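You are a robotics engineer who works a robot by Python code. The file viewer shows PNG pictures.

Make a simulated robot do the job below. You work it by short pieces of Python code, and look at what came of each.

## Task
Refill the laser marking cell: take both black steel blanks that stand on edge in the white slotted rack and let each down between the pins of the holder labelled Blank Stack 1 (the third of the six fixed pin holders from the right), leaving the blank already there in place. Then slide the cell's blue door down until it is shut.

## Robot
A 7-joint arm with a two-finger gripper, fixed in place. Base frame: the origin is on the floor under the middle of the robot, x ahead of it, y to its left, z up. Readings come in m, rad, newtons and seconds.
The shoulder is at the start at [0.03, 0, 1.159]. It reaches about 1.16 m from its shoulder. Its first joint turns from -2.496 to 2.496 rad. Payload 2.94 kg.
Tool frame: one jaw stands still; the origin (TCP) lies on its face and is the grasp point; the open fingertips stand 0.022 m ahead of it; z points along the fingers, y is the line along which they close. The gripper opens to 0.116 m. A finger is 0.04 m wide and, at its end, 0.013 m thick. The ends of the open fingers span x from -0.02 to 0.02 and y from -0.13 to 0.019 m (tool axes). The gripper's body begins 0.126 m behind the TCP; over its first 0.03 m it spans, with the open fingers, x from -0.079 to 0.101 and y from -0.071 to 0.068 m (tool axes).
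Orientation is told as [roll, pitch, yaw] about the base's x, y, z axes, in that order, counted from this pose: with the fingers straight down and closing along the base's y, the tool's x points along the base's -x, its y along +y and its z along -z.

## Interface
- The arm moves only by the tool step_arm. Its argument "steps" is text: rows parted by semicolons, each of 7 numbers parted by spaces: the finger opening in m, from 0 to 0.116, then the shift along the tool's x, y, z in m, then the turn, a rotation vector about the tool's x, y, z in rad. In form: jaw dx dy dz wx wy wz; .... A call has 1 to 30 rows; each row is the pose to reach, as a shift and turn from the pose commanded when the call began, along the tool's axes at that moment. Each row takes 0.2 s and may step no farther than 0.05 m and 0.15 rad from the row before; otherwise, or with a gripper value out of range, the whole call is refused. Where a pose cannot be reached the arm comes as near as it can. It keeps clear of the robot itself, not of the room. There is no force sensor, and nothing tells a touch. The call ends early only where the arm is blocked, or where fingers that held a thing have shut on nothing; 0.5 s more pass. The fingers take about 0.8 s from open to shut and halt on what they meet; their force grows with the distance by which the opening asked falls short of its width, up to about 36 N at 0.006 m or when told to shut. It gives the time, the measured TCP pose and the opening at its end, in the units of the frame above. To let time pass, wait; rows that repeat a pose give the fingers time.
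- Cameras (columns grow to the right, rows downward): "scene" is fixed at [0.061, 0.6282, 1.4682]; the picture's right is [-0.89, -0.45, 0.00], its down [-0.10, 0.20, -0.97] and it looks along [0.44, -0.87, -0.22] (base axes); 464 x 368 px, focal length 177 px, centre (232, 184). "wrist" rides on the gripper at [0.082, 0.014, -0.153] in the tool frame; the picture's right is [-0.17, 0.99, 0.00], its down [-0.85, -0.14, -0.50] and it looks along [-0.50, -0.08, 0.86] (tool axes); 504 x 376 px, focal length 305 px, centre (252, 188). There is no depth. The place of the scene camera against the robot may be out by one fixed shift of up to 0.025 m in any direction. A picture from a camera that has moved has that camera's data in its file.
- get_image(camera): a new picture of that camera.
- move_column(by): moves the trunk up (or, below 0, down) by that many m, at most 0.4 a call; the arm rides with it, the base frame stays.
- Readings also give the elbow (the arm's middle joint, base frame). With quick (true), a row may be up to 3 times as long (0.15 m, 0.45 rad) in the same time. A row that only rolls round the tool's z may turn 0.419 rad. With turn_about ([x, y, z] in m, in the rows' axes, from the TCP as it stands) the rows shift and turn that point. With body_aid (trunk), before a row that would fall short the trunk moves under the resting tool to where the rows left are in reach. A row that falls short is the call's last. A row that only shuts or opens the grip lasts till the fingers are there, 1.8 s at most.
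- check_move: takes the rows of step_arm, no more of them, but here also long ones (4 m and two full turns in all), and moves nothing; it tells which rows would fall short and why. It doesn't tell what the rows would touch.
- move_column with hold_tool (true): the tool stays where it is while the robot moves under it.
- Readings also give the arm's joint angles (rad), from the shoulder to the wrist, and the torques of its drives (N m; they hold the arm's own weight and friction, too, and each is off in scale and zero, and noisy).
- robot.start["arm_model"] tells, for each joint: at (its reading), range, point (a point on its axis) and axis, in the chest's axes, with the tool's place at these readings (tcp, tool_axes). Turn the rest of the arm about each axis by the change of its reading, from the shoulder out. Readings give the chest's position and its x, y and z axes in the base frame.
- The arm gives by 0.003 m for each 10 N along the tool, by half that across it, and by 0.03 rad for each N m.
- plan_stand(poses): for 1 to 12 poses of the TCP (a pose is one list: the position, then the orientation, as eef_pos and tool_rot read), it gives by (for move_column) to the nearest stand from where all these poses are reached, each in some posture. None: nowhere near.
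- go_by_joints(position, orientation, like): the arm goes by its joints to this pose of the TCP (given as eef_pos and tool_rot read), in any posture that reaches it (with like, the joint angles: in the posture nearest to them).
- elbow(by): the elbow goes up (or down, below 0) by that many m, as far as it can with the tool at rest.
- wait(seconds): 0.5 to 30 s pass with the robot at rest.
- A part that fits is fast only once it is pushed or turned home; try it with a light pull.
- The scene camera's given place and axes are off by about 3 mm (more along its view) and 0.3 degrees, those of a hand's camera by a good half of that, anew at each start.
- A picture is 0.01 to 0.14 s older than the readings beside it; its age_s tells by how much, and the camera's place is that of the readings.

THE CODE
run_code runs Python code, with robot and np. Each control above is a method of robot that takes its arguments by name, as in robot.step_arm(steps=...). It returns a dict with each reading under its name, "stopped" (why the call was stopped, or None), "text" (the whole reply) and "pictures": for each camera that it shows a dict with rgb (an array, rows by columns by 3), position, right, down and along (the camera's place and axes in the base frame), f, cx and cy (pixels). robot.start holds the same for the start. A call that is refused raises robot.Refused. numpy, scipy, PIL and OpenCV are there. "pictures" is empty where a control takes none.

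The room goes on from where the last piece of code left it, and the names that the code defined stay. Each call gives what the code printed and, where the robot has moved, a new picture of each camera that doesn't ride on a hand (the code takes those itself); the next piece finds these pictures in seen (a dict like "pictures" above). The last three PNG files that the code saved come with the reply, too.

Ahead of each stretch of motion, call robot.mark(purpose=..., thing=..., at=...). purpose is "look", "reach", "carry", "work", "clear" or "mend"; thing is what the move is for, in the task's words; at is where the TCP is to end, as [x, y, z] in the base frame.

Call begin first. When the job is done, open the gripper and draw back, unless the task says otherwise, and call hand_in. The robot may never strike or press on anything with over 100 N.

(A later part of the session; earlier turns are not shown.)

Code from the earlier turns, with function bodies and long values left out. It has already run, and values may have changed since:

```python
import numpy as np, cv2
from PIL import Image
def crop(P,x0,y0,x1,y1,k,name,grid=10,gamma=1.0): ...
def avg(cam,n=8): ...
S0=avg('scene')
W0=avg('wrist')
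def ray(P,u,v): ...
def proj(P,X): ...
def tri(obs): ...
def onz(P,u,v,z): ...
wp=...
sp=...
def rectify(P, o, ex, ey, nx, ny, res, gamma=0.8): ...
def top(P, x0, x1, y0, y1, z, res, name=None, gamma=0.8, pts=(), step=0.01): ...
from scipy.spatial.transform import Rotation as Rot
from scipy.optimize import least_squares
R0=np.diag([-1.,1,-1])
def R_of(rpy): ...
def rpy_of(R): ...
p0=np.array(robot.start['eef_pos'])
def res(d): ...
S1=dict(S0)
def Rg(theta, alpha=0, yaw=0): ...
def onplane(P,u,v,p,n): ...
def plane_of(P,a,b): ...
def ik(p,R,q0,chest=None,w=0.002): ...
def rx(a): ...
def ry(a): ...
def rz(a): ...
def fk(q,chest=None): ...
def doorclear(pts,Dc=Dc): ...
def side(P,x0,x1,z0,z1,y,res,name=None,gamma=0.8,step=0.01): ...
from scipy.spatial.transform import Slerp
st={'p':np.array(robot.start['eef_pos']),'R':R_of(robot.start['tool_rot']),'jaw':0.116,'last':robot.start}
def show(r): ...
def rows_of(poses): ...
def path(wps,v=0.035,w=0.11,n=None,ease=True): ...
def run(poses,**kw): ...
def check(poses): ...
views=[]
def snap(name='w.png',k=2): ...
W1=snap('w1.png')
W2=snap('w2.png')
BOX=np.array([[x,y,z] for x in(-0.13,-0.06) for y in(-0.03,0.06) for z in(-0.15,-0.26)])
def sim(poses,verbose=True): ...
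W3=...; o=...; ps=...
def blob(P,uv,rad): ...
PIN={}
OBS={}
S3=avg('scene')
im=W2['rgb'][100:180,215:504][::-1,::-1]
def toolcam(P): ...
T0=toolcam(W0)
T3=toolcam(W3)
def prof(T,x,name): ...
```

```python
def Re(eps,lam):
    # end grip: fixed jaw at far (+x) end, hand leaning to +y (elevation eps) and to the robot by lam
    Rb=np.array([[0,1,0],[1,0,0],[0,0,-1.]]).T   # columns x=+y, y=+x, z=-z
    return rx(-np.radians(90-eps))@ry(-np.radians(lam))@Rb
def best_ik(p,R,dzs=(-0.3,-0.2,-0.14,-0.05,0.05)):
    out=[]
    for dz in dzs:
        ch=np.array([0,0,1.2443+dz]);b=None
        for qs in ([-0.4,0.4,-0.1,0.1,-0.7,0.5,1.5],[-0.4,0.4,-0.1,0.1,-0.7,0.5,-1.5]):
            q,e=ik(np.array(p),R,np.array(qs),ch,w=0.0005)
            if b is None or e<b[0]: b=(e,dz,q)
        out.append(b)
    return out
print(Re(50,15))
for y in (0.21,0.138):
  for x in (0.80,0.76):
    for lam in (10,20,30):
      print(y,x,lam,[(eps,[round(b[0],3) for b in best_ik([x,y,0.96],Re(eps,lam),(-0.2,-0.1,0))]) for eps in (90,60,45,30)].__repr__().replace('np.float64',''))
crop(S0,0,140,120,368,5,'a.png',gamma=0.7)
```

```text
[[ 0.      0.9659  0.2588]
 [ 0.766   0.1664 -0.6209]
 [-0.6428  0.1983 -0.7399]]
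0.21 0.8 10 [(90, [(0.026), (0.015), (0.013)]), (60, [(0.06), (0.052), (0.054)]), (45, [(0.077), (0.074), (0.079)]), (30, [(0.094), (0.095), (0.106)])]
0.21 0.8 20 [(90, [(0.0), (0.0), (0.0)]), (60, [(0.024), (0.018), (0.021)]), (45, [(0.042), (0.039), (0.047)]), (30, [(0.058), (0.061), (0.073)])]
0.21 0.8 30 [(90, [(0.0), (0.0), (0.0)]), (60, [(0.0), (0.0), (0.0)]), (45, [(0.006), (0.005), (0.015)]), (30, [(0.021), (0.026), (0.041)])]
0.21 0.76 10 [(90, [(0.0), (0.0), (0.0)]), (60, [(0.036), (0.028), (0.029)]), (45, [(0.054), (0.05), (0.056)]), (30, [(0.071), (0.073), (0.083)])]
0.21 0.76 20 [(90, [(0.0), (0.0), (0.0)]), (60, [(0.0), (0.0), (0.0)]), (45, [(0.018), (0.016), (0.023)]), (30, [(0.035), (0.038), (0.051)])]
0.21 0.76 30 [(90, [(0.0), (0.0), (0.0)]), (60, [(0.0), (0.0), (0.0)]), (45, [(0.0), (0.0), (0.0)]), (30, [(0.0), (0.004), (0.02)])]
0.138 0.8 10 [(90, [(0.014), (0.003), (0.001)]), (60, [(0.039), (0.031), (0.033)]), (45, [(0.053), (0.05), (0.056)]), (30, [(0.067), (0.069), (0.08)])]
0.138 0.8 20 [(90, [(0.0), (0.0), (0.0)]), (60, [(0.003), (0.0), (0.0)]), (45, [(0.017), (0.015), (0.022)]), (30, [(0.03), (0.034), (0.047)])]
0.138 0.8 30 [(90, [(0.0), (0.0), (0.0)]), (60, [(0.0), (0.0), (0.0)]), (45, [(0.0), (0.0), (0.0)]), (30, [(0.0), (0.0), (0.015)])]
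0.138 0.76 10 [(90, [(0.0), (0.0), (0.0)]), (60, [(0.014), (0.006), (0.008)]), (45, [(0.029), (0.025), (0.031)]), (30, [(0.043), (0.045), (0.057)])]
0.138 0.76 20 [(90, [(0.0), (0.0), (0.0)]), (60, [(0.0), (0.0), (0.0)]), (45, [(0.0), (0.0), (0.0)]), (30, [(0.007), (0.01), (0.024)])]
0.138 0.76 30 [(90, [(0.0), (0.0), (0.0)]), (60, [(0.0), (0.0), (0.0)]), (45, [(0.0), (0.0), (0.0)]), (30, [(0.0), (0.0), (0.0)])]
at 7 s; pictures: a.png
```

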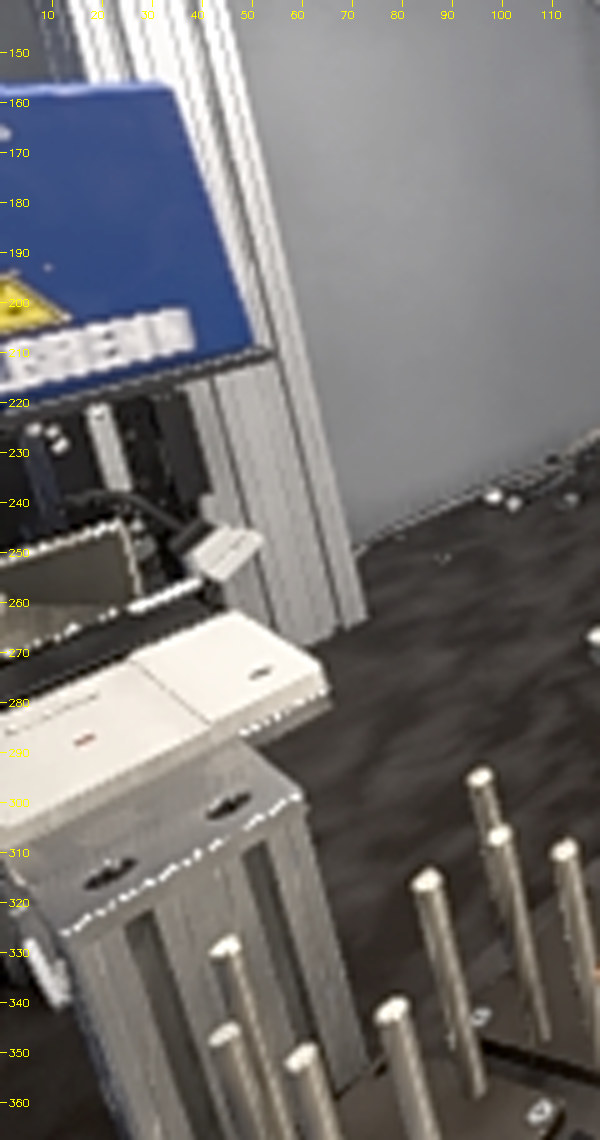

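```python
print('table', tri([(W0,(376.5,167.5)),(S1,(135,279.5))]))
pb=onz(S1,75,355,0.90);print('post base',pb);pt=onplane(S1,60,299,pb,np.array([1.,0,0]));print('post top',pt)
for z in (1.09,1.11,1.13): print('plate',onz(S1,65,274,z),onz(S1,46,262,z))
for x in (0.62,0.7,0.8): print('head',onplane(S1,54,210,[x,0,0],np.array([1.,0,0])),onplane(S1,33,157,[x,0,0],np.array([1.,0,0])))
print('column base',onz(S1,73,264,0.9),onz(W0,394,265,0.9),onz(W0,421,261,0.9))
ch=np.array(st['last']['chest position'])
def xmax(y,z,R,q=np.array([-0.4,0.4,-0.1,0.1,-0.7,0.5,1.5])):
    lo,hi=0.6,0.9
    for i in range(9):
        m=(lo+hi)/2;qq,e=ik(np.array([m,y,z]),R,q,ch,w=0.0003)
        if e<0.0003: lo=m;qb=qq
        else: hi=m
    return round(lo,3)
for y in (0.21,0.138):
    for lam in (12,16,20,25,30): print(y,lam,[(eps,xmax(y,0.96,Re(eps,lam))) for eps in (75,60,50,40)])
```

```text
table (array([0.7005, 0.2322, 0.9039]), [array([0.1, 0.1]), array([0.1, 0. ])])
post base [0.5968 0.484  0.9   ]
post top [0.5968 0.485  1.0858]
plate [0.6889 0.4396 1.09  ] [0.8127 0.4416 1.09  ]
plate [0.6548 0.4492 1.11  ] [0.772 0.451 1.11 ]
plate [0.6208 0.4588 1.13  ] [0.7314 0.4605 1.13  ]
head [0.62   0.4513 1.3067] [0.62   0.4647 1.4365]
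head [0.7    0.4277 1.2844] [0.7    0.4431 1.4323]
head [0.8    0.3982 1.2565] [0.8    0.4159 1.427 ]
column base [1.0631 0.2992 0.9   ] [1.0691 0.3011 0.9   ] [1.066  0.3852 0.9   ]
0.21 12 [(75, 0.757), (60, 0.724), (50, 0.698), (40, 0.671)]
0.21 16 [(75, 0.779), (60, 0.746), (50, 0.722), (40, 0.696)]
0.21 20 [(75, 0.801), (60, 0.769), (50, 0.746), (40, 0.721)]
0.21 25 [(75, 0.828), (60, 0.798), (50, 0.776), (40, 0.752)]
0.21 30 [(75, 0.854), (60, 0.826), (50, 0.804), (40, 0.783)]
0.138 12 [(75, 0.784), (60, 0.76), (50, 0.741), (40, 0.721)]
0.138 16 [(75, 0.806), (60, 0.782), (50, 0.764), (40, 0.745)]
0.138 20 [(75, 0.827), (60, 0.805), (50, 0.787), (40, 0.768)]
0.138 25 [(75, 0.854), (60, 0.833), (50, 0.816), (40, 0.797)]
0.138 30 [(75, 0.879), (60, 0.859), (50, 0.844), (40, 0.827)]
at 7 s; pictures: none, as the robot has not moved
```

```python
def tcam(S,p,R):
    Q=dict(S);Q['tcp']=np.array(p);Q['R']=R;return toolcam(Q)
Qa=tcam(S1,p0,R0);Qb=tcam(S3,W3['tcp'],W3['R'])
for nm,a,b in [('lens',(204.8,92),(168.5,181)),('led',(242.5,102.7),(210,187.8)),('box c',(212,87),(175.5,180.5)),('cam',(254.7,95),(218.5,188.5)),('body ll',(222.5,109.5),(189,193.5))]:
    print(nm,*tri([(Qa,a),(Qb,b)]))
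BOX=np.array([[x,y,z] for x in(-0.125,-0.05) for y in(-0.01,0.075) for z in(-0.15,-0.255)])
PIV=np.array([-0.052,-0.117])
def jaw_angle(j): return np.radians(np.interp(j,[0,0.03,0.08,0.116],[-13.5,0,23,40]))
def boxpts(x0,x1,y0,y1,z0,z1,d=0.004):
    g=[np.linspace(a,b,max(2,int(abs(b-a)/d)+1)) for a,b in((x0,x1),(y0,y1),(z0,z1))]
    X=np.stack(np.meshgrid(*g,indexing='ij'),-1);m=np.zeros(X.shape[:3],bool)
    m[[0,-1]]=1;m[:,[0,-1]]=1;m[:,:,[0,-1]]=1;return X[m]
def extrude(poly,hw,d=0.003):
    poly=np.array(poly);o=[]
    for a,b in zip(poly,np.roll(poly,-1,0)):
        for t in np.linspace(0,1,max(2,int(np.linalg.norm(b-a)/d)+1)):
            for x in np.linspace(-hw,hw,int(2*hw/d)+1): o.append([x,*(a+t*(b-a))])
    return np.array(o)
def hand(j,hw=0.02):
    parts={}
    parts['fixed']=np.r_[extrude([(0,0.022),(0.012,0.022),(0.019,-0.015),(0.02,-0.045),(0,-0.045)],hw),extrude([(0,-0.045),(0.024,-0.045),(0.024,-0.126),(0,-0.126)],0.022)]
    mv=np.array([(-0.029,0.012),(-0.038,0.022),(-0.048,0.014),(-0.059,-0.05),(-0.068,-0.10),(-0.066,-0.126),(-0.04,-0.126),(-0.044,-0.10),(-0.039,-0.03),(-0.035,-0.029)])
    a=jaw_angle(j);M=np.array([[np.cos(a),-np.sin(a)],[np.sin(a),np.cos(a)]])
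    parts['moving']=extrude((mv-PIV)@M.T+PIV,hw)
    parts['body']=boxpts(-0.035,0.03,-0.071,0.035,-0.16,-0.126)
    parts['cam']=boxpts(0.03,0.101,-0.004,0.034,-0.19,-0.142)
    parts['box']=boxpts(-0.125,-0.05,-0.01,0.075,-0.255,-0.15,0.008)
    return parts
base={k:PIN[k+'3'][:2] for k in 'ABCDE'}
def allpins(base): return {k+str(h):np.array([v[0],v[1]+(h-3)*0.1017]) for k,v in base.items() for h in range(1,7)}
AP=allpins(base);ZT=1.061;PR=0.004;ZR=0.929
def pinclear(X):
    names=list(AP);C=np.array([AP[n] for n in names])
    dr=np.linalg.norm(X[:,None,:2]-C[None],axis=2)-PR;dz=(X[:,2]-ZT)[:,None]+0*dr
    d=np.where((dr<0)&(dz<0),np.maximum(dr,dz),np.hypot(np.maximum(dr,0),np.maximum(dz,0)))
    i=np.unravel_index(d.argmin(),d.shape);return d[i],names[i[1]]
def boxclear(X,lo,hi):
    q=np.maximum(np.array(lo)-X,X-np.array(hi));return (np.linalg.norm(np.maximum(q,0),axis=1)+np.minimum(q.max(1),0)).min()
def clear(poses,hw=0.02,extra=None):
    best={}
    for i,(p,R,j) in enumerate(poses):
        H=hand(j,hw)
        if extra is not None: H['blank']=extra
        for n,X in H.items():
            X=p+X@R.T;d,w=pinclear(X)
            for key,dd in ((n+'-pin',(round(float(d),4),w,i)),(n+'-rack',(round(float(boxclear(X,[0.70,0.007,0.9],[0.812,0.237,ZR])),4),i))):
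                if key not in best or dd[0]<best[key][0]: best[key]=dd
    print({k:v for k,v in best.items() if v[0]<0.04})
Rm=Slerp([0,1],Rot.from_matrix([st['R'],Re(80,28)]))(0.62).as_matrix()
ps=path([([0.56,0.16,1.16],Rm,0.07),([0.71,0.21,1.145],Re(80,28),0.10),([0.80,0.232,1.03],Re(64,28),0.11)],w=0.12)
print(len(ps));o=sim(ps);clear(ps);check(ps)
```

```text
lens [-0.0935  0.063  -0.1829] [array([-0.5, -0.3]), array([0.6, 0.2])]
led [ 0.024  -0.0268 -0.1503] [array([-0.3, -0.1]), array([0.3, 0.1])]
box c [-0.0519  0.0733 -0.1912] [array([0., 0.]), array([-0., -0.])]
cam [ 0.0876  0.0132 -0.1633] [array([-0.7, -0.3]), array([0.8, 0.3])]
body ll [-0.0504  0.0059 -0.1264] [array([-0.6, -0.3]), array([0.7, 0.3])]
22
door clearance arm axis 0.087 box 0.115 ik err 0.0001 q [-0.4435  0.4997 -0.0732 -0.0541 -0.6131  0.5431  1.9366]
{'moving-rack': (0.0389, 21)}
every row is in reach
at 7 s; pictures: scene
```

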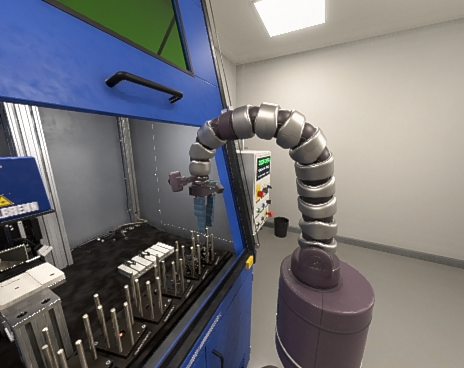

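```python
BOX=np.array([[x,y,z] for x in(-0.11,-0.02) for y in(0.02,0.115) for z in(-0.15,-0.24)])
_hand=hand
def hand(j,hw=0.02):
    H=_hand(j,hw);H['box']=boxpts(-0.11,-0.02,0.02,0.115,-0.24,-0.15,0.008);return H
ps=path([([0.56,0.16,1.14],Rm,0.06),([0.71,0.21,1.135],Re(80,28),0.10),([0.80,0.232,1.03],Re(64,28),0.11)],w=0.12)
o=sim(ps);clear(ps)
robot.mark(purpose='reach',thing='first steel blank in the white rack',at=[0.81,0.212,0.96])
if o[:,0].min()>0.085:
    run(ps);W4=snap('w1.png')
    S4=avg('scene');S4['position']=S1['position'];crop(S4,60,130,220,300,7,'b.png',gamma=0.7)
```

```text
door clearance arm axis 0.097 box 0.14 ik err 0.0001 q [-0.4438  0.4995 -0.0729 -0.0538 -0.613   0.5429  1.9368]
{'moving-pin': (0.032, 'E2', 11), 'moving-rack': (0.0389, 21)}
t 11.8 stopped None pos [0.797  0.2321 1.0287] err [-0.003   0.0001 -0.0013] rot err [-0.0002  0.0069 -0.0006] jaw 0.1101
  q [-0.302, 0.487, -0.169, -0.038, -0.593, 0.546, 1.997] tq [0.63, -19.31, 0.59, -8.27, -2.02, 0.17, -0.05] chest [0.0029, 0.0013, 1.1023]
at 12 s; pictures: scene, w1.png, b.png
```

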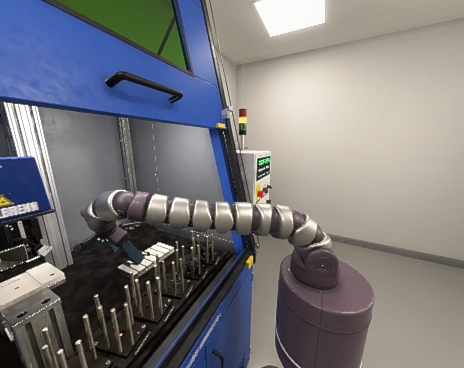

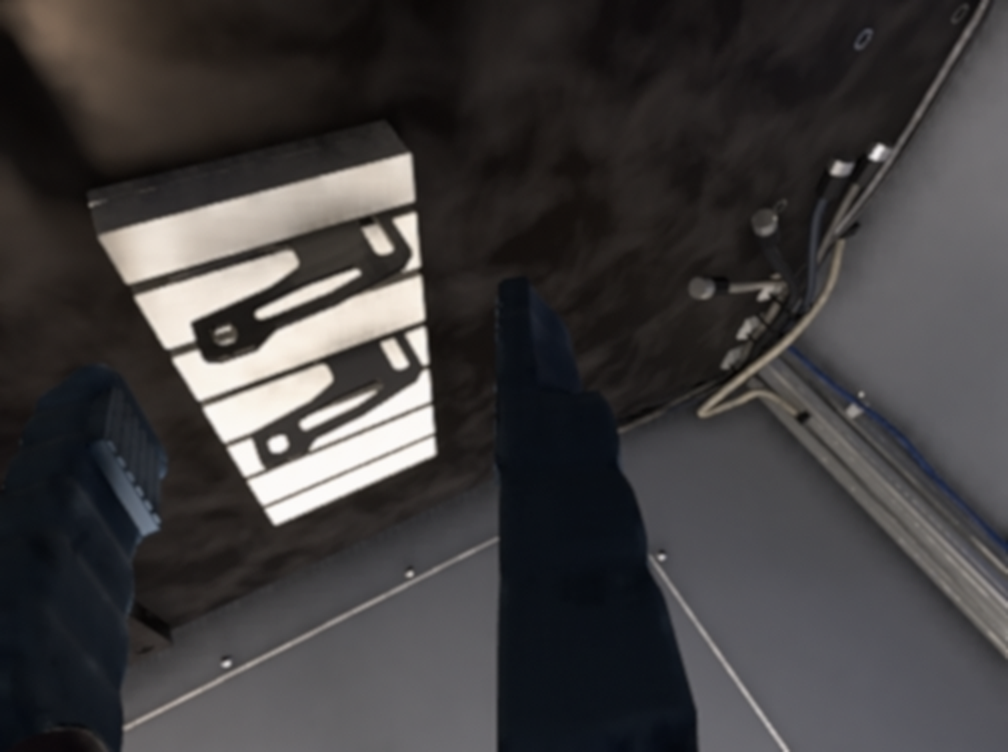

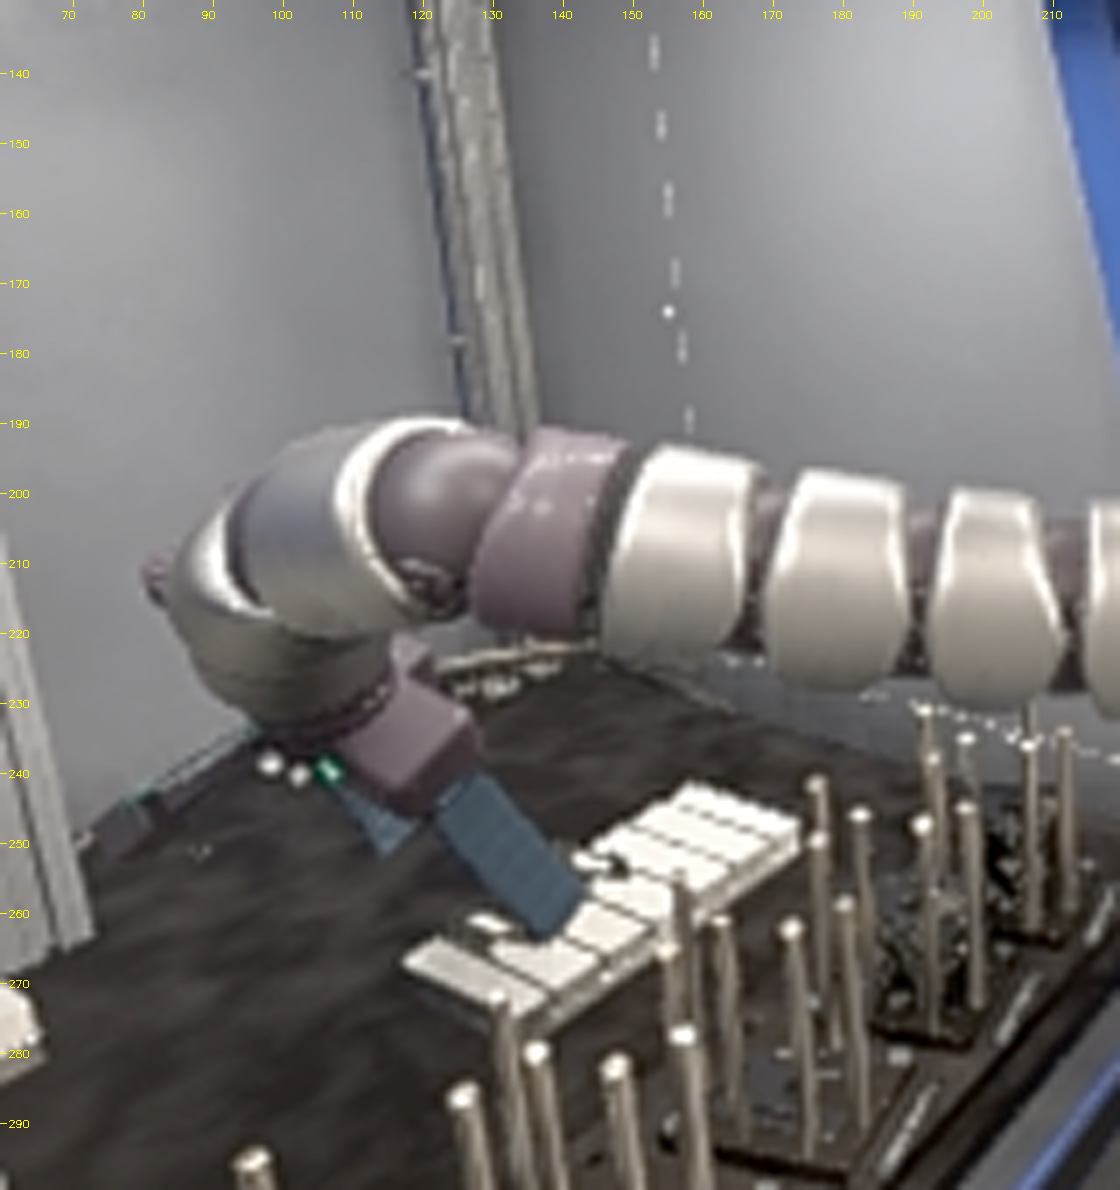

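```python
crop(W4,35,50,235,270,6,'c.png',gamma=0.7)
for nm,obs in [('FL',[(W0,(381.5,171.5)),(S1,(134,275)),(W4,(49.5,116.7))]),('RL',[(W0,(380.5,207.5)),(S1,(117,266.7)),(W4,(205.5,76.5))]),('FR',[(W0,(292,184)),(S1,(173.5,247)),(W4,(137,262.5))]),('RR',[(S1,(158.5,241)),(W3,(236,305.5)),(W4,(218,226.5))])]:
    print(nm,*tri(obs),onz(W4,*obs[-1][1],0.929))
print(onz(W4,66,144,0.929),onz(W4,207.5,103,0.929),onz(W4,100.5,202,0.929),onz(W4,213,161.5,0.929))
side(W4,0.69,0.83,0.90,0.99,0.2095,0.000125,'a.png',gamma=0.7);side(W4,0.69,0.83,0.90,0.99,0.138,0.000125,'b.png',gamma=0.7)
for P in views: 
    T=toolcam(P);print(T['position'],T['right'],T['along'])
```

```text
FL [0.7034 0.2342 0.9262] [array([-1. ,  0.8]), array([-0.5,  0.1]), array([-6.1, -0.6])] [0.7067 0.2347 0.929 ]
RL [0.8119 0.2368 0.9308] [array([-0.1,  0.2]), array([ 0. , -0.1]), array([-1.4, -1. ])] [0.8136 0.2344 0.929 ]
FR [0.7032 0.0055 0.9267] [array([-0.1,  1.4]), array([0.1, 0.2]), array([-2.4,  0. ])] [0.7058 0.0075 0.929 ]
RR [0.8147 0.0069 0.9298] [array([-0.1,  0.6]), array([-0.4,  1.4]), array([-0.,  1.])] [0.8151 0.008  0.929 ]
[0.7067 0.2105 0.929 ] [0.8136 0.2103 0.929 ] [0.7062 0.1391 0.929 ] [0.8147 0.1387 0.929 ]
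[ 0.0828  0.0156 -0.1511] [-0.1684  0.9858 -0.0019] [-0.494  -0.0827  0.8655]
[ 0.0827  0.0146 -0.1522] [-0.164   0.9864 -0.0006] [-0.4966 -0.0821  0.8641]
[ 0.0829  0.0145 -0.1508] [-0.1655  0.9862  0.0006] [-0.4955 -0.0838  0.8646]
[ 0.0828  0.0166 -0.1538] [-0.1657  0.9862  0.0034] [-0.4982 -0.0867  0.8627]
[ 0.0823  0.0146 -0.1528] [-0.1675  0.9859 -0.0011] [-0.496  -0.0834  0.8643]
at 12 s; pictures: c.png, a.png, b.png
```

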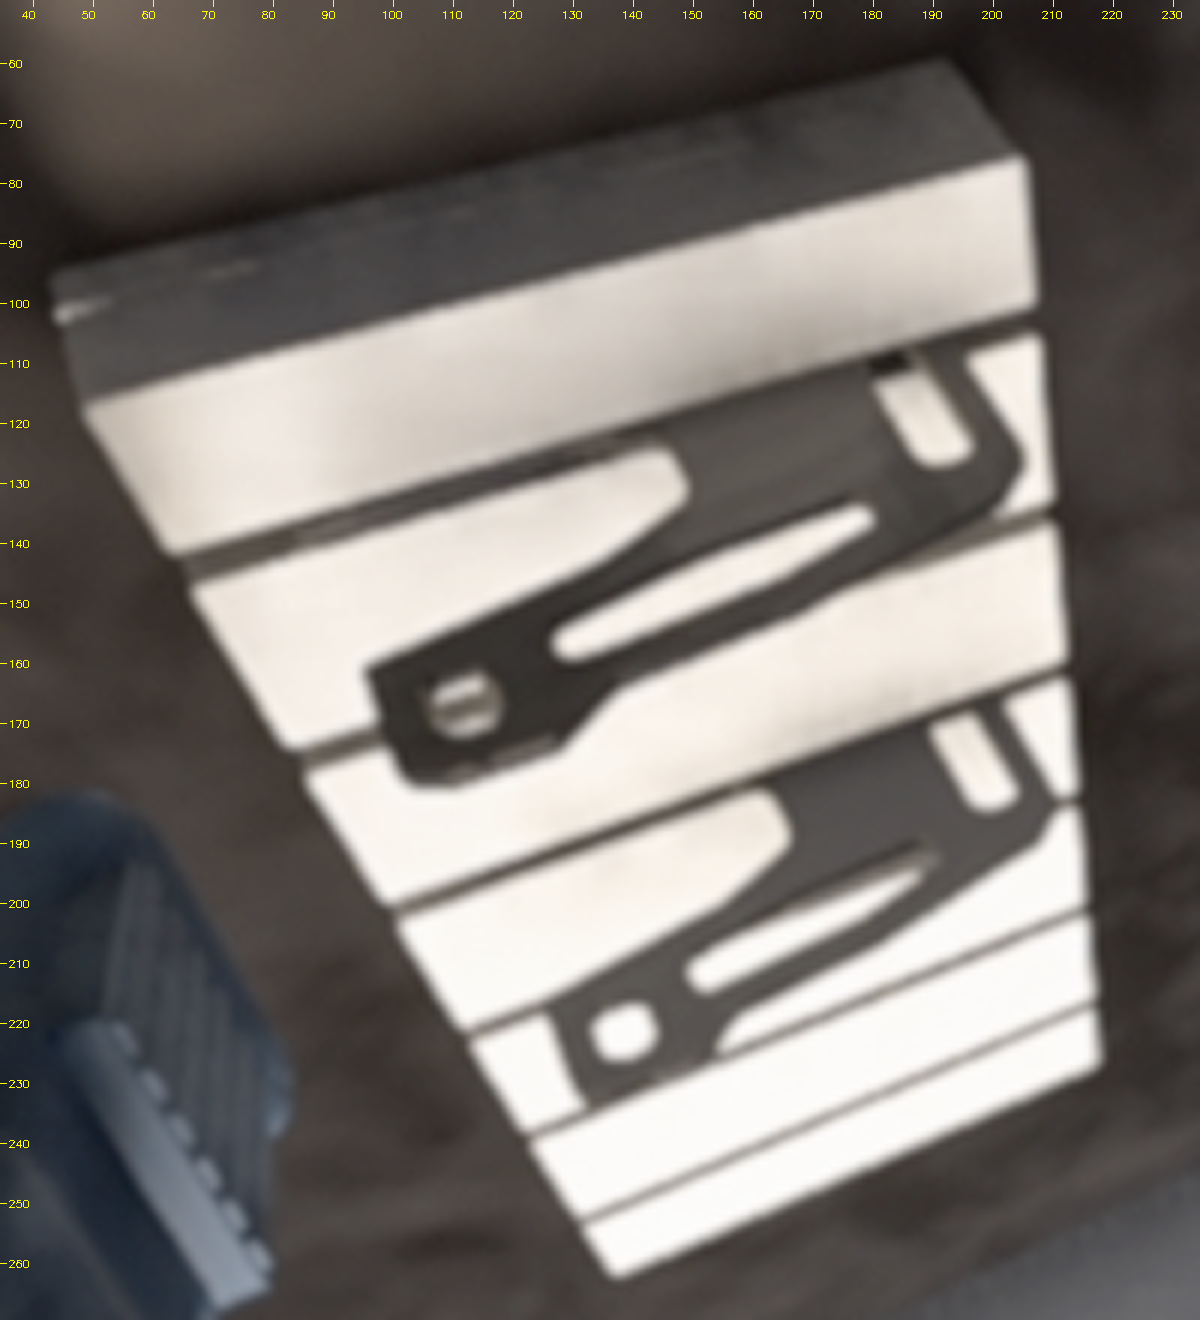

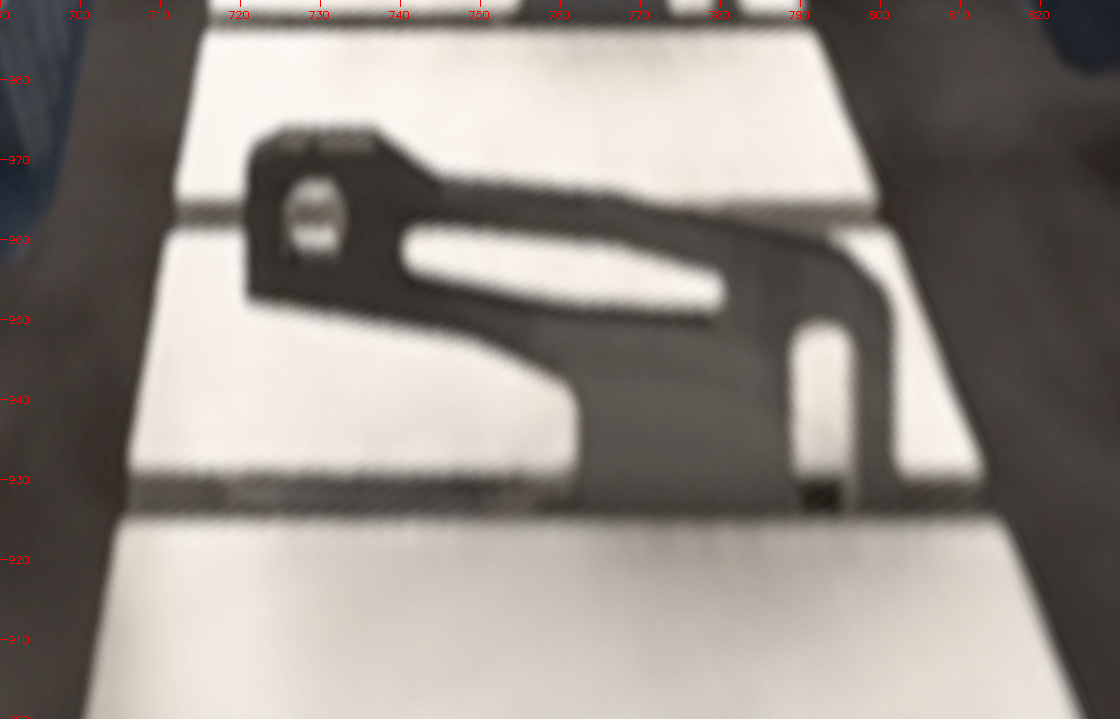

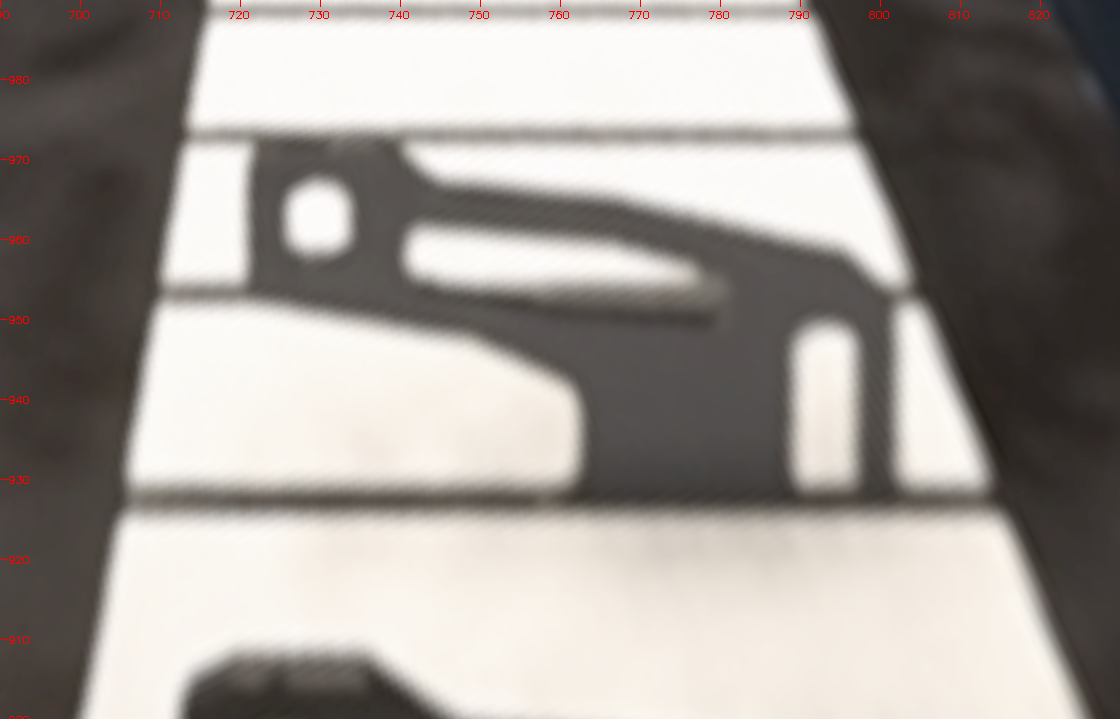

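```python
def Rc(P): return np.array([P['right'],P['down'],P['along']]).T
Ts=[toolcam(P) for P in views]
CM_p=np.array([0.0823,0.0143,-0.1527]);CM_R=Rot.from_matrix([Rc(T) for T in Ts]).mean().as_matrix()
def toolpose(P):
    Ra=Rot.from_matrix(Rc(P)@CM_R.T).as_matrix();R=Rot.from_matrix([Ra,P['R']]).mean().as_matrix()
    return 0.5*(P['tcp']+P['position']-R@CM_p),R
def mkcam(P,p,R):
    Q=dict(P);Q['position']=p;Q['right'],Q['down'],Q['along']=R.T;return Q
def edge_pts(P,a,b,n=12,half=4,t0=0.1,t1=0.9):
    g=P['rgb'].astype(np.float32).mean(2);a=np.array(a,float);b=np.array(b,float);d=(b-a)/np.linalg.norm(b-a);nr=np.array([-d[1],d[0]]);o=[]
    s=np.arange(-half,half+0.01,0.25)
    for t in np.linspace(t0,t1,n):
        c=a+t*(b-a);pp=(c+s[:,None]*nr).astype(np.float32)
        v=cv2.remap(g,pp[None,:,0],pp[None,:,1],cv2.INTER_CUBIC)[0];gr=np.abs(np.gradient(v));gr=np.convolve(gr,np.ones(3)/3,'same');i=gr.argmax()
        w=np.clip(gr-0.6*gr[i],0,None)*(np.abs(s-s[i])<1.6);o.append(c+nr*(w@s)/w.sum())
    return np.array(o)
obsP=[(i,'ABCDE'[k],h,uv) for (h,k,i),uv in OBS.items() if (h,k) not in((1,0),(2,1)) and not(h==1 and i>0)]
obsS=[('ABCDE'[k],h,np.array(sp[h][k])) for h in sp for k in range(5) if (h,k) not in((3,1),(4,1))]
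# screws
scr=[]
for h in (1,2,3,4,5):
    for nm,X in (('s1',[0.477,0.159+(h-3)*0.1017,0.928]),('s2',[0.553,0.251+(h-3)*0.1017,0.928])):
        if nm=='s2' and h not in(3,4): continue
        for i,P in enumerate(views[:4]):
            uv=proj(P,np.array(X));d=(np.array(X)-P['position'])@P['along'];bl=blob(P,uv,0.005*305/d+2)
            if bl is not None and np.linalg.norm(bl[0]-uv)<3.5: scr.append((i,nm,h,bl[0]))
rackobs=[(0,0,1,(381.5,171.5)),(0,1,1,(380.5,207.5)),(0,0,0,(292,184)),(4,0,1,(48.3,117.5)),(4,1,1,(205.3,75.7)),(4,1,0,(218.2,227)),(4,0,0,(136.7,262.5))]
names=['A','B','C','D','E','s1','s2']
def unpack(x):
    D={'mount':x[:6],'scene':x[6:12],'pitch':x[12:14],'zt':x[14],'zs':x[15],'rack':x[16:22],'k1':x[22],'f':x[23],'xy':x[24:38].reshape(7,2),'v':x[38:].reshape(-1,6)};return D
def cam_of(D,P,dv):
    p,R=toolpose(P);R=Rot.from_rotvec(dv[3:]).as_matrix()@R;p=p+dv[:3]
    Q=mkcam(P,p+R@(CM_p+D['mount'][:3]),R@Rot.from_rotvec(D['mount'][3:]).as_matrix()@CM_R);Q['f']=P['f']*(1+D['f']);Q['tcp']=p;Q['R']=R;return Q
def projd(Q,X,k1):
    uv=proj(Q,X);c=np.array([Q['cx']-.5,Q['cy']-.5]);n=(uv-c)/Q['f'];return c+Q['f']*n*(1+k1*(n**2).sum(-1,keepdims=True))
def feat(D,nm,h): return np.r_[D['xy'][names.index(nm)]+(h-3)*D['pitch'],D['zs'] if nm[0]=='s' else D['zt']]
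def rackpt(D,i,j):
    x,y,z,L,Wd,a=D['rack'];return np.array([x,y,z])+rz(a)@np.array([i*L,j*Wd,0])
def resid(x,sk=0.05):
    D=unpack(x);C=[cam_of(D,P,D['v'][i]) for i,P in enumerate(views[:len(D['v'])])];r=[]
    Sx=mkcam(S0,S0['position']+D['scene'][:3],Rot.from_rotvec(D['scene'][3:]).as_matrix()@Rc(S0))
    for i,nm,h,uv in obsP+scr: r+=list((projd(C[i],feat(D,nm,h),D['k1'])-uv)/0.3)
    for nm,h,uv in obsS: r+=list((proj(Sx,feat(D,nm,h))-uv)/0.4)
    for i,a,b,uv in rackobs: r+=list((projd(C[i],rackpt(D,a,b),D['k1'])-uv)/0.5)
    r+=list(D['mount']/np.repeat([0.0018,0.003],3))+list(D['scene']/np.repeat([0.015,0.005],3))+list((D['v']/np.repeat([0.0008,0.0015],3)).ravel())+[D['k1']/sk,D['f']/0.005]
    return np.array(r)
x0=np.r_[np.zeros(12),0,0.1017,1.061,0.928,0.703,0.007,0.927,0.11,0.23,0,0,0,np.array([base[k] for k in 'ABCDE']+[[0.477,0.159],[0.553,0.251]]).ravel(),np.zeros(30)]
f=least_squares(resid,x0,loss='soft_l1',x_scale=0.001);D=unpack(f.x)
sd=unpack(np.sqrt(np.diag(np.linalg.inv(f.jac.T@f.jac))))
for k in D: print(k,D[k],'+-',sd[k] if k not in('v','xy') else '')
print(np.sqrt((f.fun**2).mean()),len(obsP),len(scr))
```

```text
mount [ 0.0003 -0.0008 -0.0005  0.0011 -0.0004  0.0024] +- [0.0018 0.0016 0.0018 0.0022 0.0022 0.0031]
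scene [-0.0139 -0.0071 -0.004  -0.0032  0.0004  0.0004] +- [0.0048 0.004  0.0048 0.0044 0.0047 0.0041]
pitch [-0.0002  0.1015] +- [0.0004 0.0005]
zt 1.0609315349767694 +- 0.002476285832730644
zs 0.9273373325149777 +- 0.002843654399126474
rack [ 0.7035  0.0025  0.9258  0.11    0.2306 -0.0003] +- [0.0014 0.0021 0.0033 0.0012 0.0018 0.0043]
k1 -0.004874149481300721 +- 0.0033941546424092897
f 0.0019585088503104313 +- 0.004096362722726535
xy [[0.5168 0.1674]
 [0.5605 0.2245]
 [0.4632 0.2042]
 [0.4744 0.2294]
 [0.5126 0.2396]
 [0.4771 0.1568]
 [0.5531 0.2483]] +- 
v [[ 0.0002  0.0001 -0.0005 -0.0006  0.      0.0003]
 [-0.0001 -0.      0.0005  0.0004 -0.     -0.0002]
 [-0.0003  0.0002  0.0002  0.0006 -0.0001 -0.0004]
 [ 0.0002 -0.0006 -0.0003 -0.0006 -0.      0.0001]
 [-0.      0.0002  0.0001  0.0002 -0.0001 -0.0002]] +- 
0.41137616061401294 50 17
at 12 s; pictures: none, as the robot has not moved
```

```python
C=[cam_of(D,P,D['v'][i]) for i,P in enumerate(views)]
SC=mkcam(S0,S0['position']+D['scene'][:3],Rot.from_rotvec(D['scene'][3:]).as_matrix()@Rc(S0))
ZR=D['rack'][2];ZT=D['zt']
base={k:D['xy'][i] for i,k in enumerate('ABCDE')}
AP={k+str(h):v+(h-3)*D['pitch'] for k,v in base.items() for h in range(1,7)}
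for uv in [(63.5,141.5),(66.5,146.8),(207.3,100),(207.7,105.3),(99.5,200.5),(101,203.3),(212.5,159.8),(212.7,162.7)]: print(onz(C[4],*uv,ZR))
ea=np.r_[base['E']-base['D'],0];ea/=np.linalg.norm(ea);print('yaw',np.degrees(np.arctan2(ea[1],ea[0])))
YAW=np.radians(15);ea=np.array([np.cos(YAW),np.sin(YAW),0]);er=np.array([np.sin(YAW),-np.cos(YAW),0]);O=np.r_[base['D'],0]
for k in('A3','B3','C3','D3','E3','D2','E2','B2','C2','A4'): d=np.r_[AP[k],0]-O;print(k,round(d@ea,4),round(d@er,4))
def plane_img(P,o,ex,ey,u0,u1,v0,v1,res,name=None,gamma=0.7,polys=(),circles=()):
    im=rectify(P,np.array(o)+u0*np.array(ex)+v1*np.array(ey),ex,-np.array(ey),int((u1-u0)/res),int((v1-v0)/res),res,gamma)
    for u in np.arange(np.ceil(u0/0.005)*0.005,u1,0.005):
        c=int((u-u0)/res);cv2.line(im,(c,0),(c,6),(255,0,0),1);cv2.putText(im,'%d'%round(u*1000),(c-8,18),0,0.35,(255,0,0),1)
    for v in np.arange(np.ceil(v0/0.005)*0.005,v1,0.005):
        r=int((v1-v)/res);cv2.line(im,(0,r),(6,r),(255,0,0),1);cv2.putText(im,'%d'%round(v*1000),(8,r+4),0,0.35,(255,0,0),1)
    for pl in polys: cv2.polylines(im,[np.c_[(pl[:,0]-u0)/res,(v1-pl[:,1])/res].round().astype(np.int32)],True,(0,255,0),1)
    for c in circles: cv2.circle(im,(int((c[0]-u0)/res),int((v1-c[1])/res)),int(0.004/res),(255,0,0),1)
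    if name: Image.fromarray(im).save(name)
    return im
# blank frame: u along length (0 at base edge, negative to the tab), v across (0 at straight edge)
OUT=np.array([(0,2),(0,41.5),(-2,45),(-6,48),(-35,55),(-58,57),(-66,63),(-78,63),(-82,59),(-82,42),(-53,37),(-41,31),(-40,28),(-40,20),(-43,17.5),(-84,16),(-87,13),(-87,3),(-84,0),(-2,0)])/1000
y1=0.5*(onz(C[4],63.5,141.5,ZR)[1]+onz(C[4],207.7,105.3,ZR)[1]);y2=0.5*(onz(C[4],99.5,200.5,ZR)[1]+onz(C[4],212.7,162.7,ZR)[1]);print(y1,y2)
plane_img(C[4],[0.8015,y1,0.909],[1,0,0],[0,0,1],-0.1,0.02,-0.01,0.075,0.0001,'a.png',polys=[OUT])
pc=[((np.r_[AP[k+'3'],0]-O)@ea-0.0755,(np.r_[AP[k+'3'],0]-O)@er-0.0065) for k in 'ABCDE']
plane_img(C[3],O+0.0755*ea+0.0065*er+[0,0,0.928],ea,er,-0.1,0.02,-0.01,0.075,0.0001,'b.png',polys=[OUT],circles=pc)
prof(toolcam(C[4]),0.014,'c.png')
```

```text
[0.7041 0.2112 0.9258]
[0.704  0.206  0.9258]
[0.8132 0.211  0.9258]
[0.8132 0.2057 0.9258]
[0.704  0.1384 0.9258]
[0.7039 0.1341 0.9258]
[0.8137 0.1382 0.9258]
[0.8137 0.1338 0.9258]
yaw 14.845329328832255
A3 0.0248 0.0709
B3 0.0819 0.0271
C3 -0.0174 0.0215
D3 0.0 0.0
E3 0.0395 0.0001
D2 -0.0261 0.0981
E2 0.0134 0.0982
B2 0.0558 0.1252
C2 -0.0434 0.1196
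A4 0.0509 -0.0272
0.20842268246612394 0.13613050657037828
at 12 s; pictures: a.png, b.png, c.png
```

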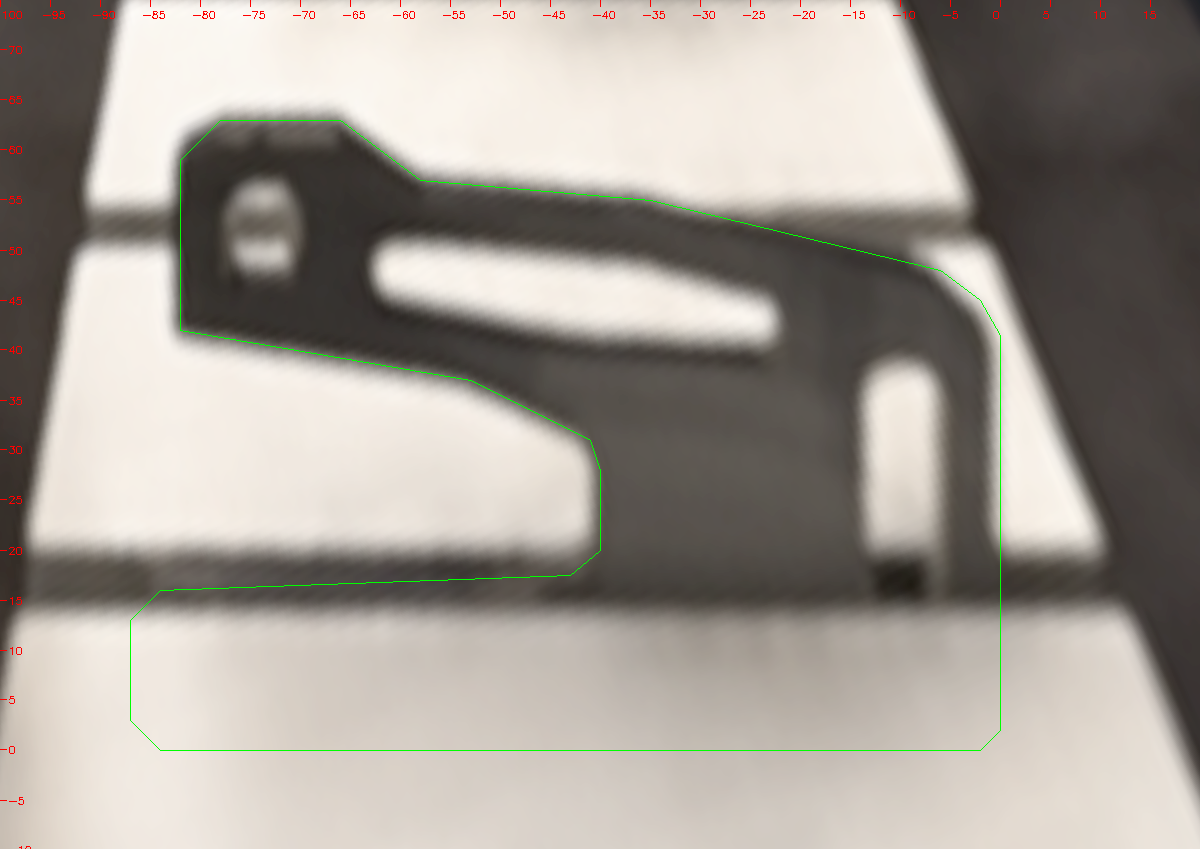

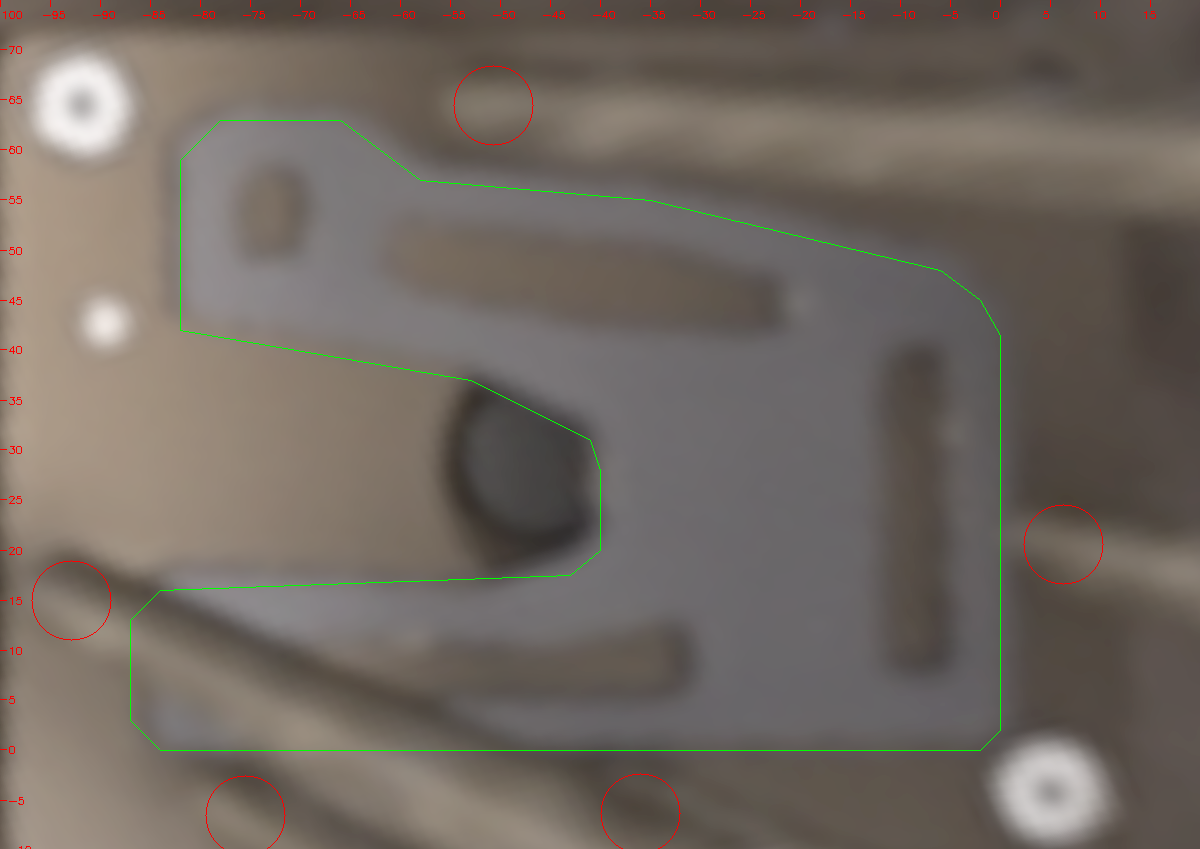

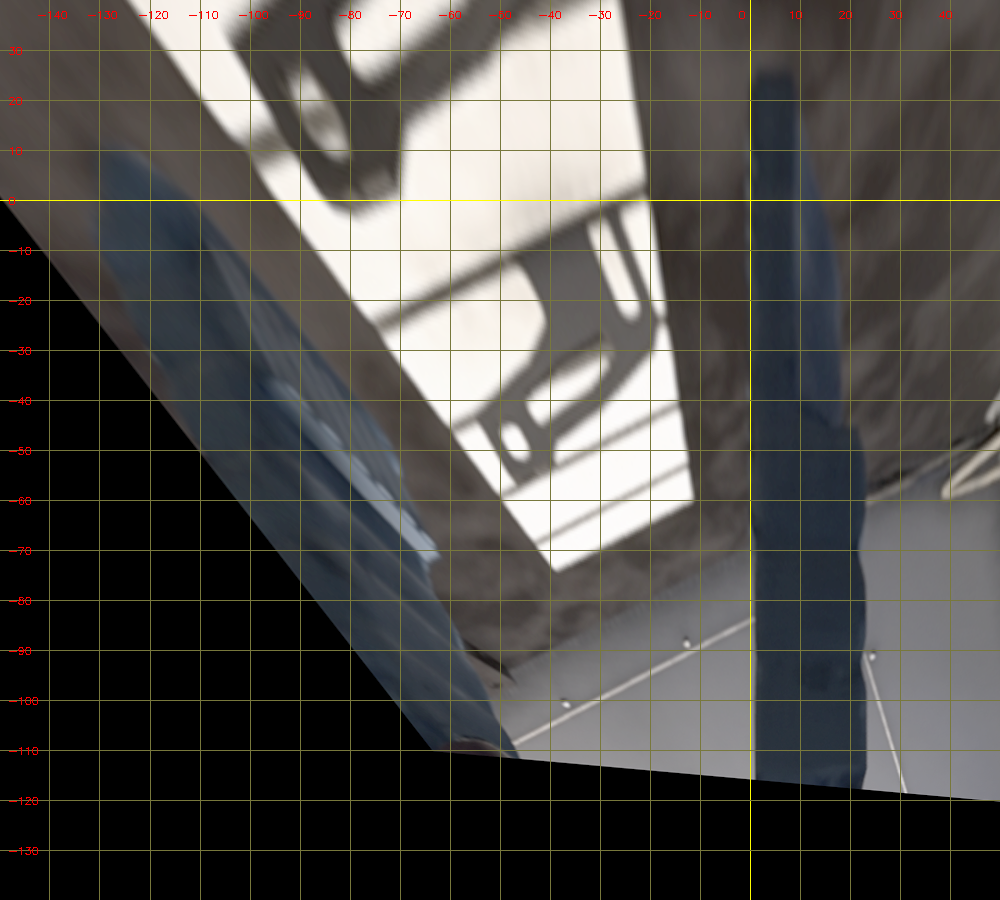

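```python
OUT=np.array([(0,2),(0,41),(-2,46),(-6,49.5),(-35,56),(-57.5,58),(-66,64),(-77,64),(-81.5,60),(-81.5,43.5),(-53,38.5),(-41,32),(-40,29),(-40,21),(-43,18.5),(-83,17.5),(-87,13),(-87,3),(-84,0),(-2,0)])/1000
def dens(poly,d=0.0015):
    return np.array([a+t*(b-a) for a,b in zip(poly,np.roll(poly,-1,0)) for t in np.linspace(0,1,max(2,int(np.linalg.norm(b-a)/d)+1))])
BL=np.array([[u,v,w] for u,v in dens(OUT) for w in(-0.0011,0.0011)])
RB_rack=np.array([[1,0,0],[0,0,1],[0,-1,0.]]).T
RB_flat=np.array([ea,er,np.cross(ea,er)]).T
CP=np.array([0,0.042,0])
def grip(eps,lam,xc,zc,roll=0):
    Rb=(Re(eps,lam)@rz(np.radians(roll))).T@RB_rack;return np.array([xc,0,zc])-Rb@CP,Rb
def hold(g,x):
    # x: a,r,z of blank's rear-left corner; tilt about a, about r, yaw
    Rb=rz(x[5])@Rot.from_rotvec(er*x[4]).as_matrix()@Rot.from_rotvec(-ea*x[3]).as_matrix()@RB_flat
    pb=O+x[0]*ea+x[1]*er+[0,0,x[2]];R=Rb@g[1].T;return pb-R@g[0],R,pb,Rb
near=['A3','B3','C3','D3','E3','D2','E2','B2','C2','A2','A4','C4'];NC=np.array([AP[n] for n in near])
def pd(X):
    dr=np.linalg.norm(X[:,None,:2]-NC[None],axis=2)-PR;dz=(X[:,2]-ZT)[:,None]+0*dr
    return np.where((dr<0)&(dz<0),np.maximum(dr,dz),np.hypot(np.maximum(dr,0),np.maximum(dz,0))).min(0)
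ZB=0.928
for hw in (0.016,0.02):
  H=hand(0.08,hw);HX=np.vstack([H['fixed'],H['moving'],H['body'][H['body'][:,2]>-0.127]])
  for eps,lam in ((55,20),(50,21),(45,21),(40,18)):
    g=grip(eps,lam,0.007,0.010)
    def r(x):
        p,R,pb,Rb=hold(g,x);B=pb+BL@Rb.T
        e=[(pb+Rb@np.array([u,0,0])-O)@er-0.0065 for u in(0,-0.085)]
        return np.r_[20*np.clip(0.003-pd(p+HX@R.T),0,None),20*np.clip(0.0025-pd(B),0,None),e,0.35*(B[:,2].min()-ZB),5*min(0,B[:,2].min()-ZB),x[0]-0.0755,0.004*x[3]]
    f=least_squares(r,[0.075,0.015,0.94,np.radians(eps-10),0,0],x_scale=[.001,.001,.001,.02,.02,.02],diff_step=None,max_nfev=40)
    p,R,pb,Rb=hold(g,f.x);print(hw,eps,lam,f.x[:3],np.degrees(f.x[3:]).round(1),'gaps',f.fun[24:26],'drop',round(f.fun[26]/0.35,4),{n:round(float(d)*1000,1) for n,d in zip(near,pd(p+HX@R.T)) if d<0.008})
crop(W3,215,225,375,315,7,'a.png',gamma=1.3)
```

```text
0.016 55 20 [0.0765 0.0142 0.9427] [42.9  4.2 -0.7] gaps [0.0077 0.0066] drop 0.0077 {'A3': 3.0, 'B3': 3.0, 'C3': 3.0, 'D2': 3.0}
0.016 50 21 [0.0763 0.0127 0.9402] [41.2  2.  -1.3] gaps [0.0062 0.0043] drop 0.0084 {'A3': 4.1, 'B3': 3.0, 'C3': 3.0, 'D2': 3.0}
0.016 45 21 [0.0762 0.0109 0.9397] [38.   1.8 -1.7] gaps [0.0044 0.002 ] drop 0.0082 {'A3': 3.6, 'B3': 3.0, 'C3': 3.0, 'D2': 3.0}
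0.016 40 18 [0.076  0.0115 0.9399] [30.7 -0.4 -3.3] gaps [0.005  0.0001] drop 0.011 {'B3': 6.3, 'C3': 3.0, 'D2': 3.0}
0.02 55 20 [0.0761 0.018  0.9405] [42.6  2.9 -0.6] gaps [0.0115 0.0106] drop 0.0074 {'A3': 5.1, 'B3': 3.0, 'C3': 3.0, 'D2': 3.0, 'C2': 4.8}
0.02 50 21 [0.0761 0.0163 0.9409] [39.9  2.  -1. ] gaps [0.0098 0.0083] drop 0.009 {'A3': 4.4, 'B3': 3.0, 'C3': 3.0, 'D2': 3.0}
0.02 45 21 [0.076  0.0144 0.9405] [36.  -0.1 -1.2] gaps [0.0079 0.0061] drop 0.0116 {'A3': 7.9, 'B3': 3.1, 'C3': 3.0, 'D2': 3.0}
0.02 40 18 [0.0753 0.0117 0.941 ] [25.2 -5.4  0.4] gaps [0.0052 0.0058] drop 0.0122 {'B3': 3.4, 'C3': 4.5, 'D2': 1.4, 'E2': 1.3}
at 12 s; pictures: a.png
```

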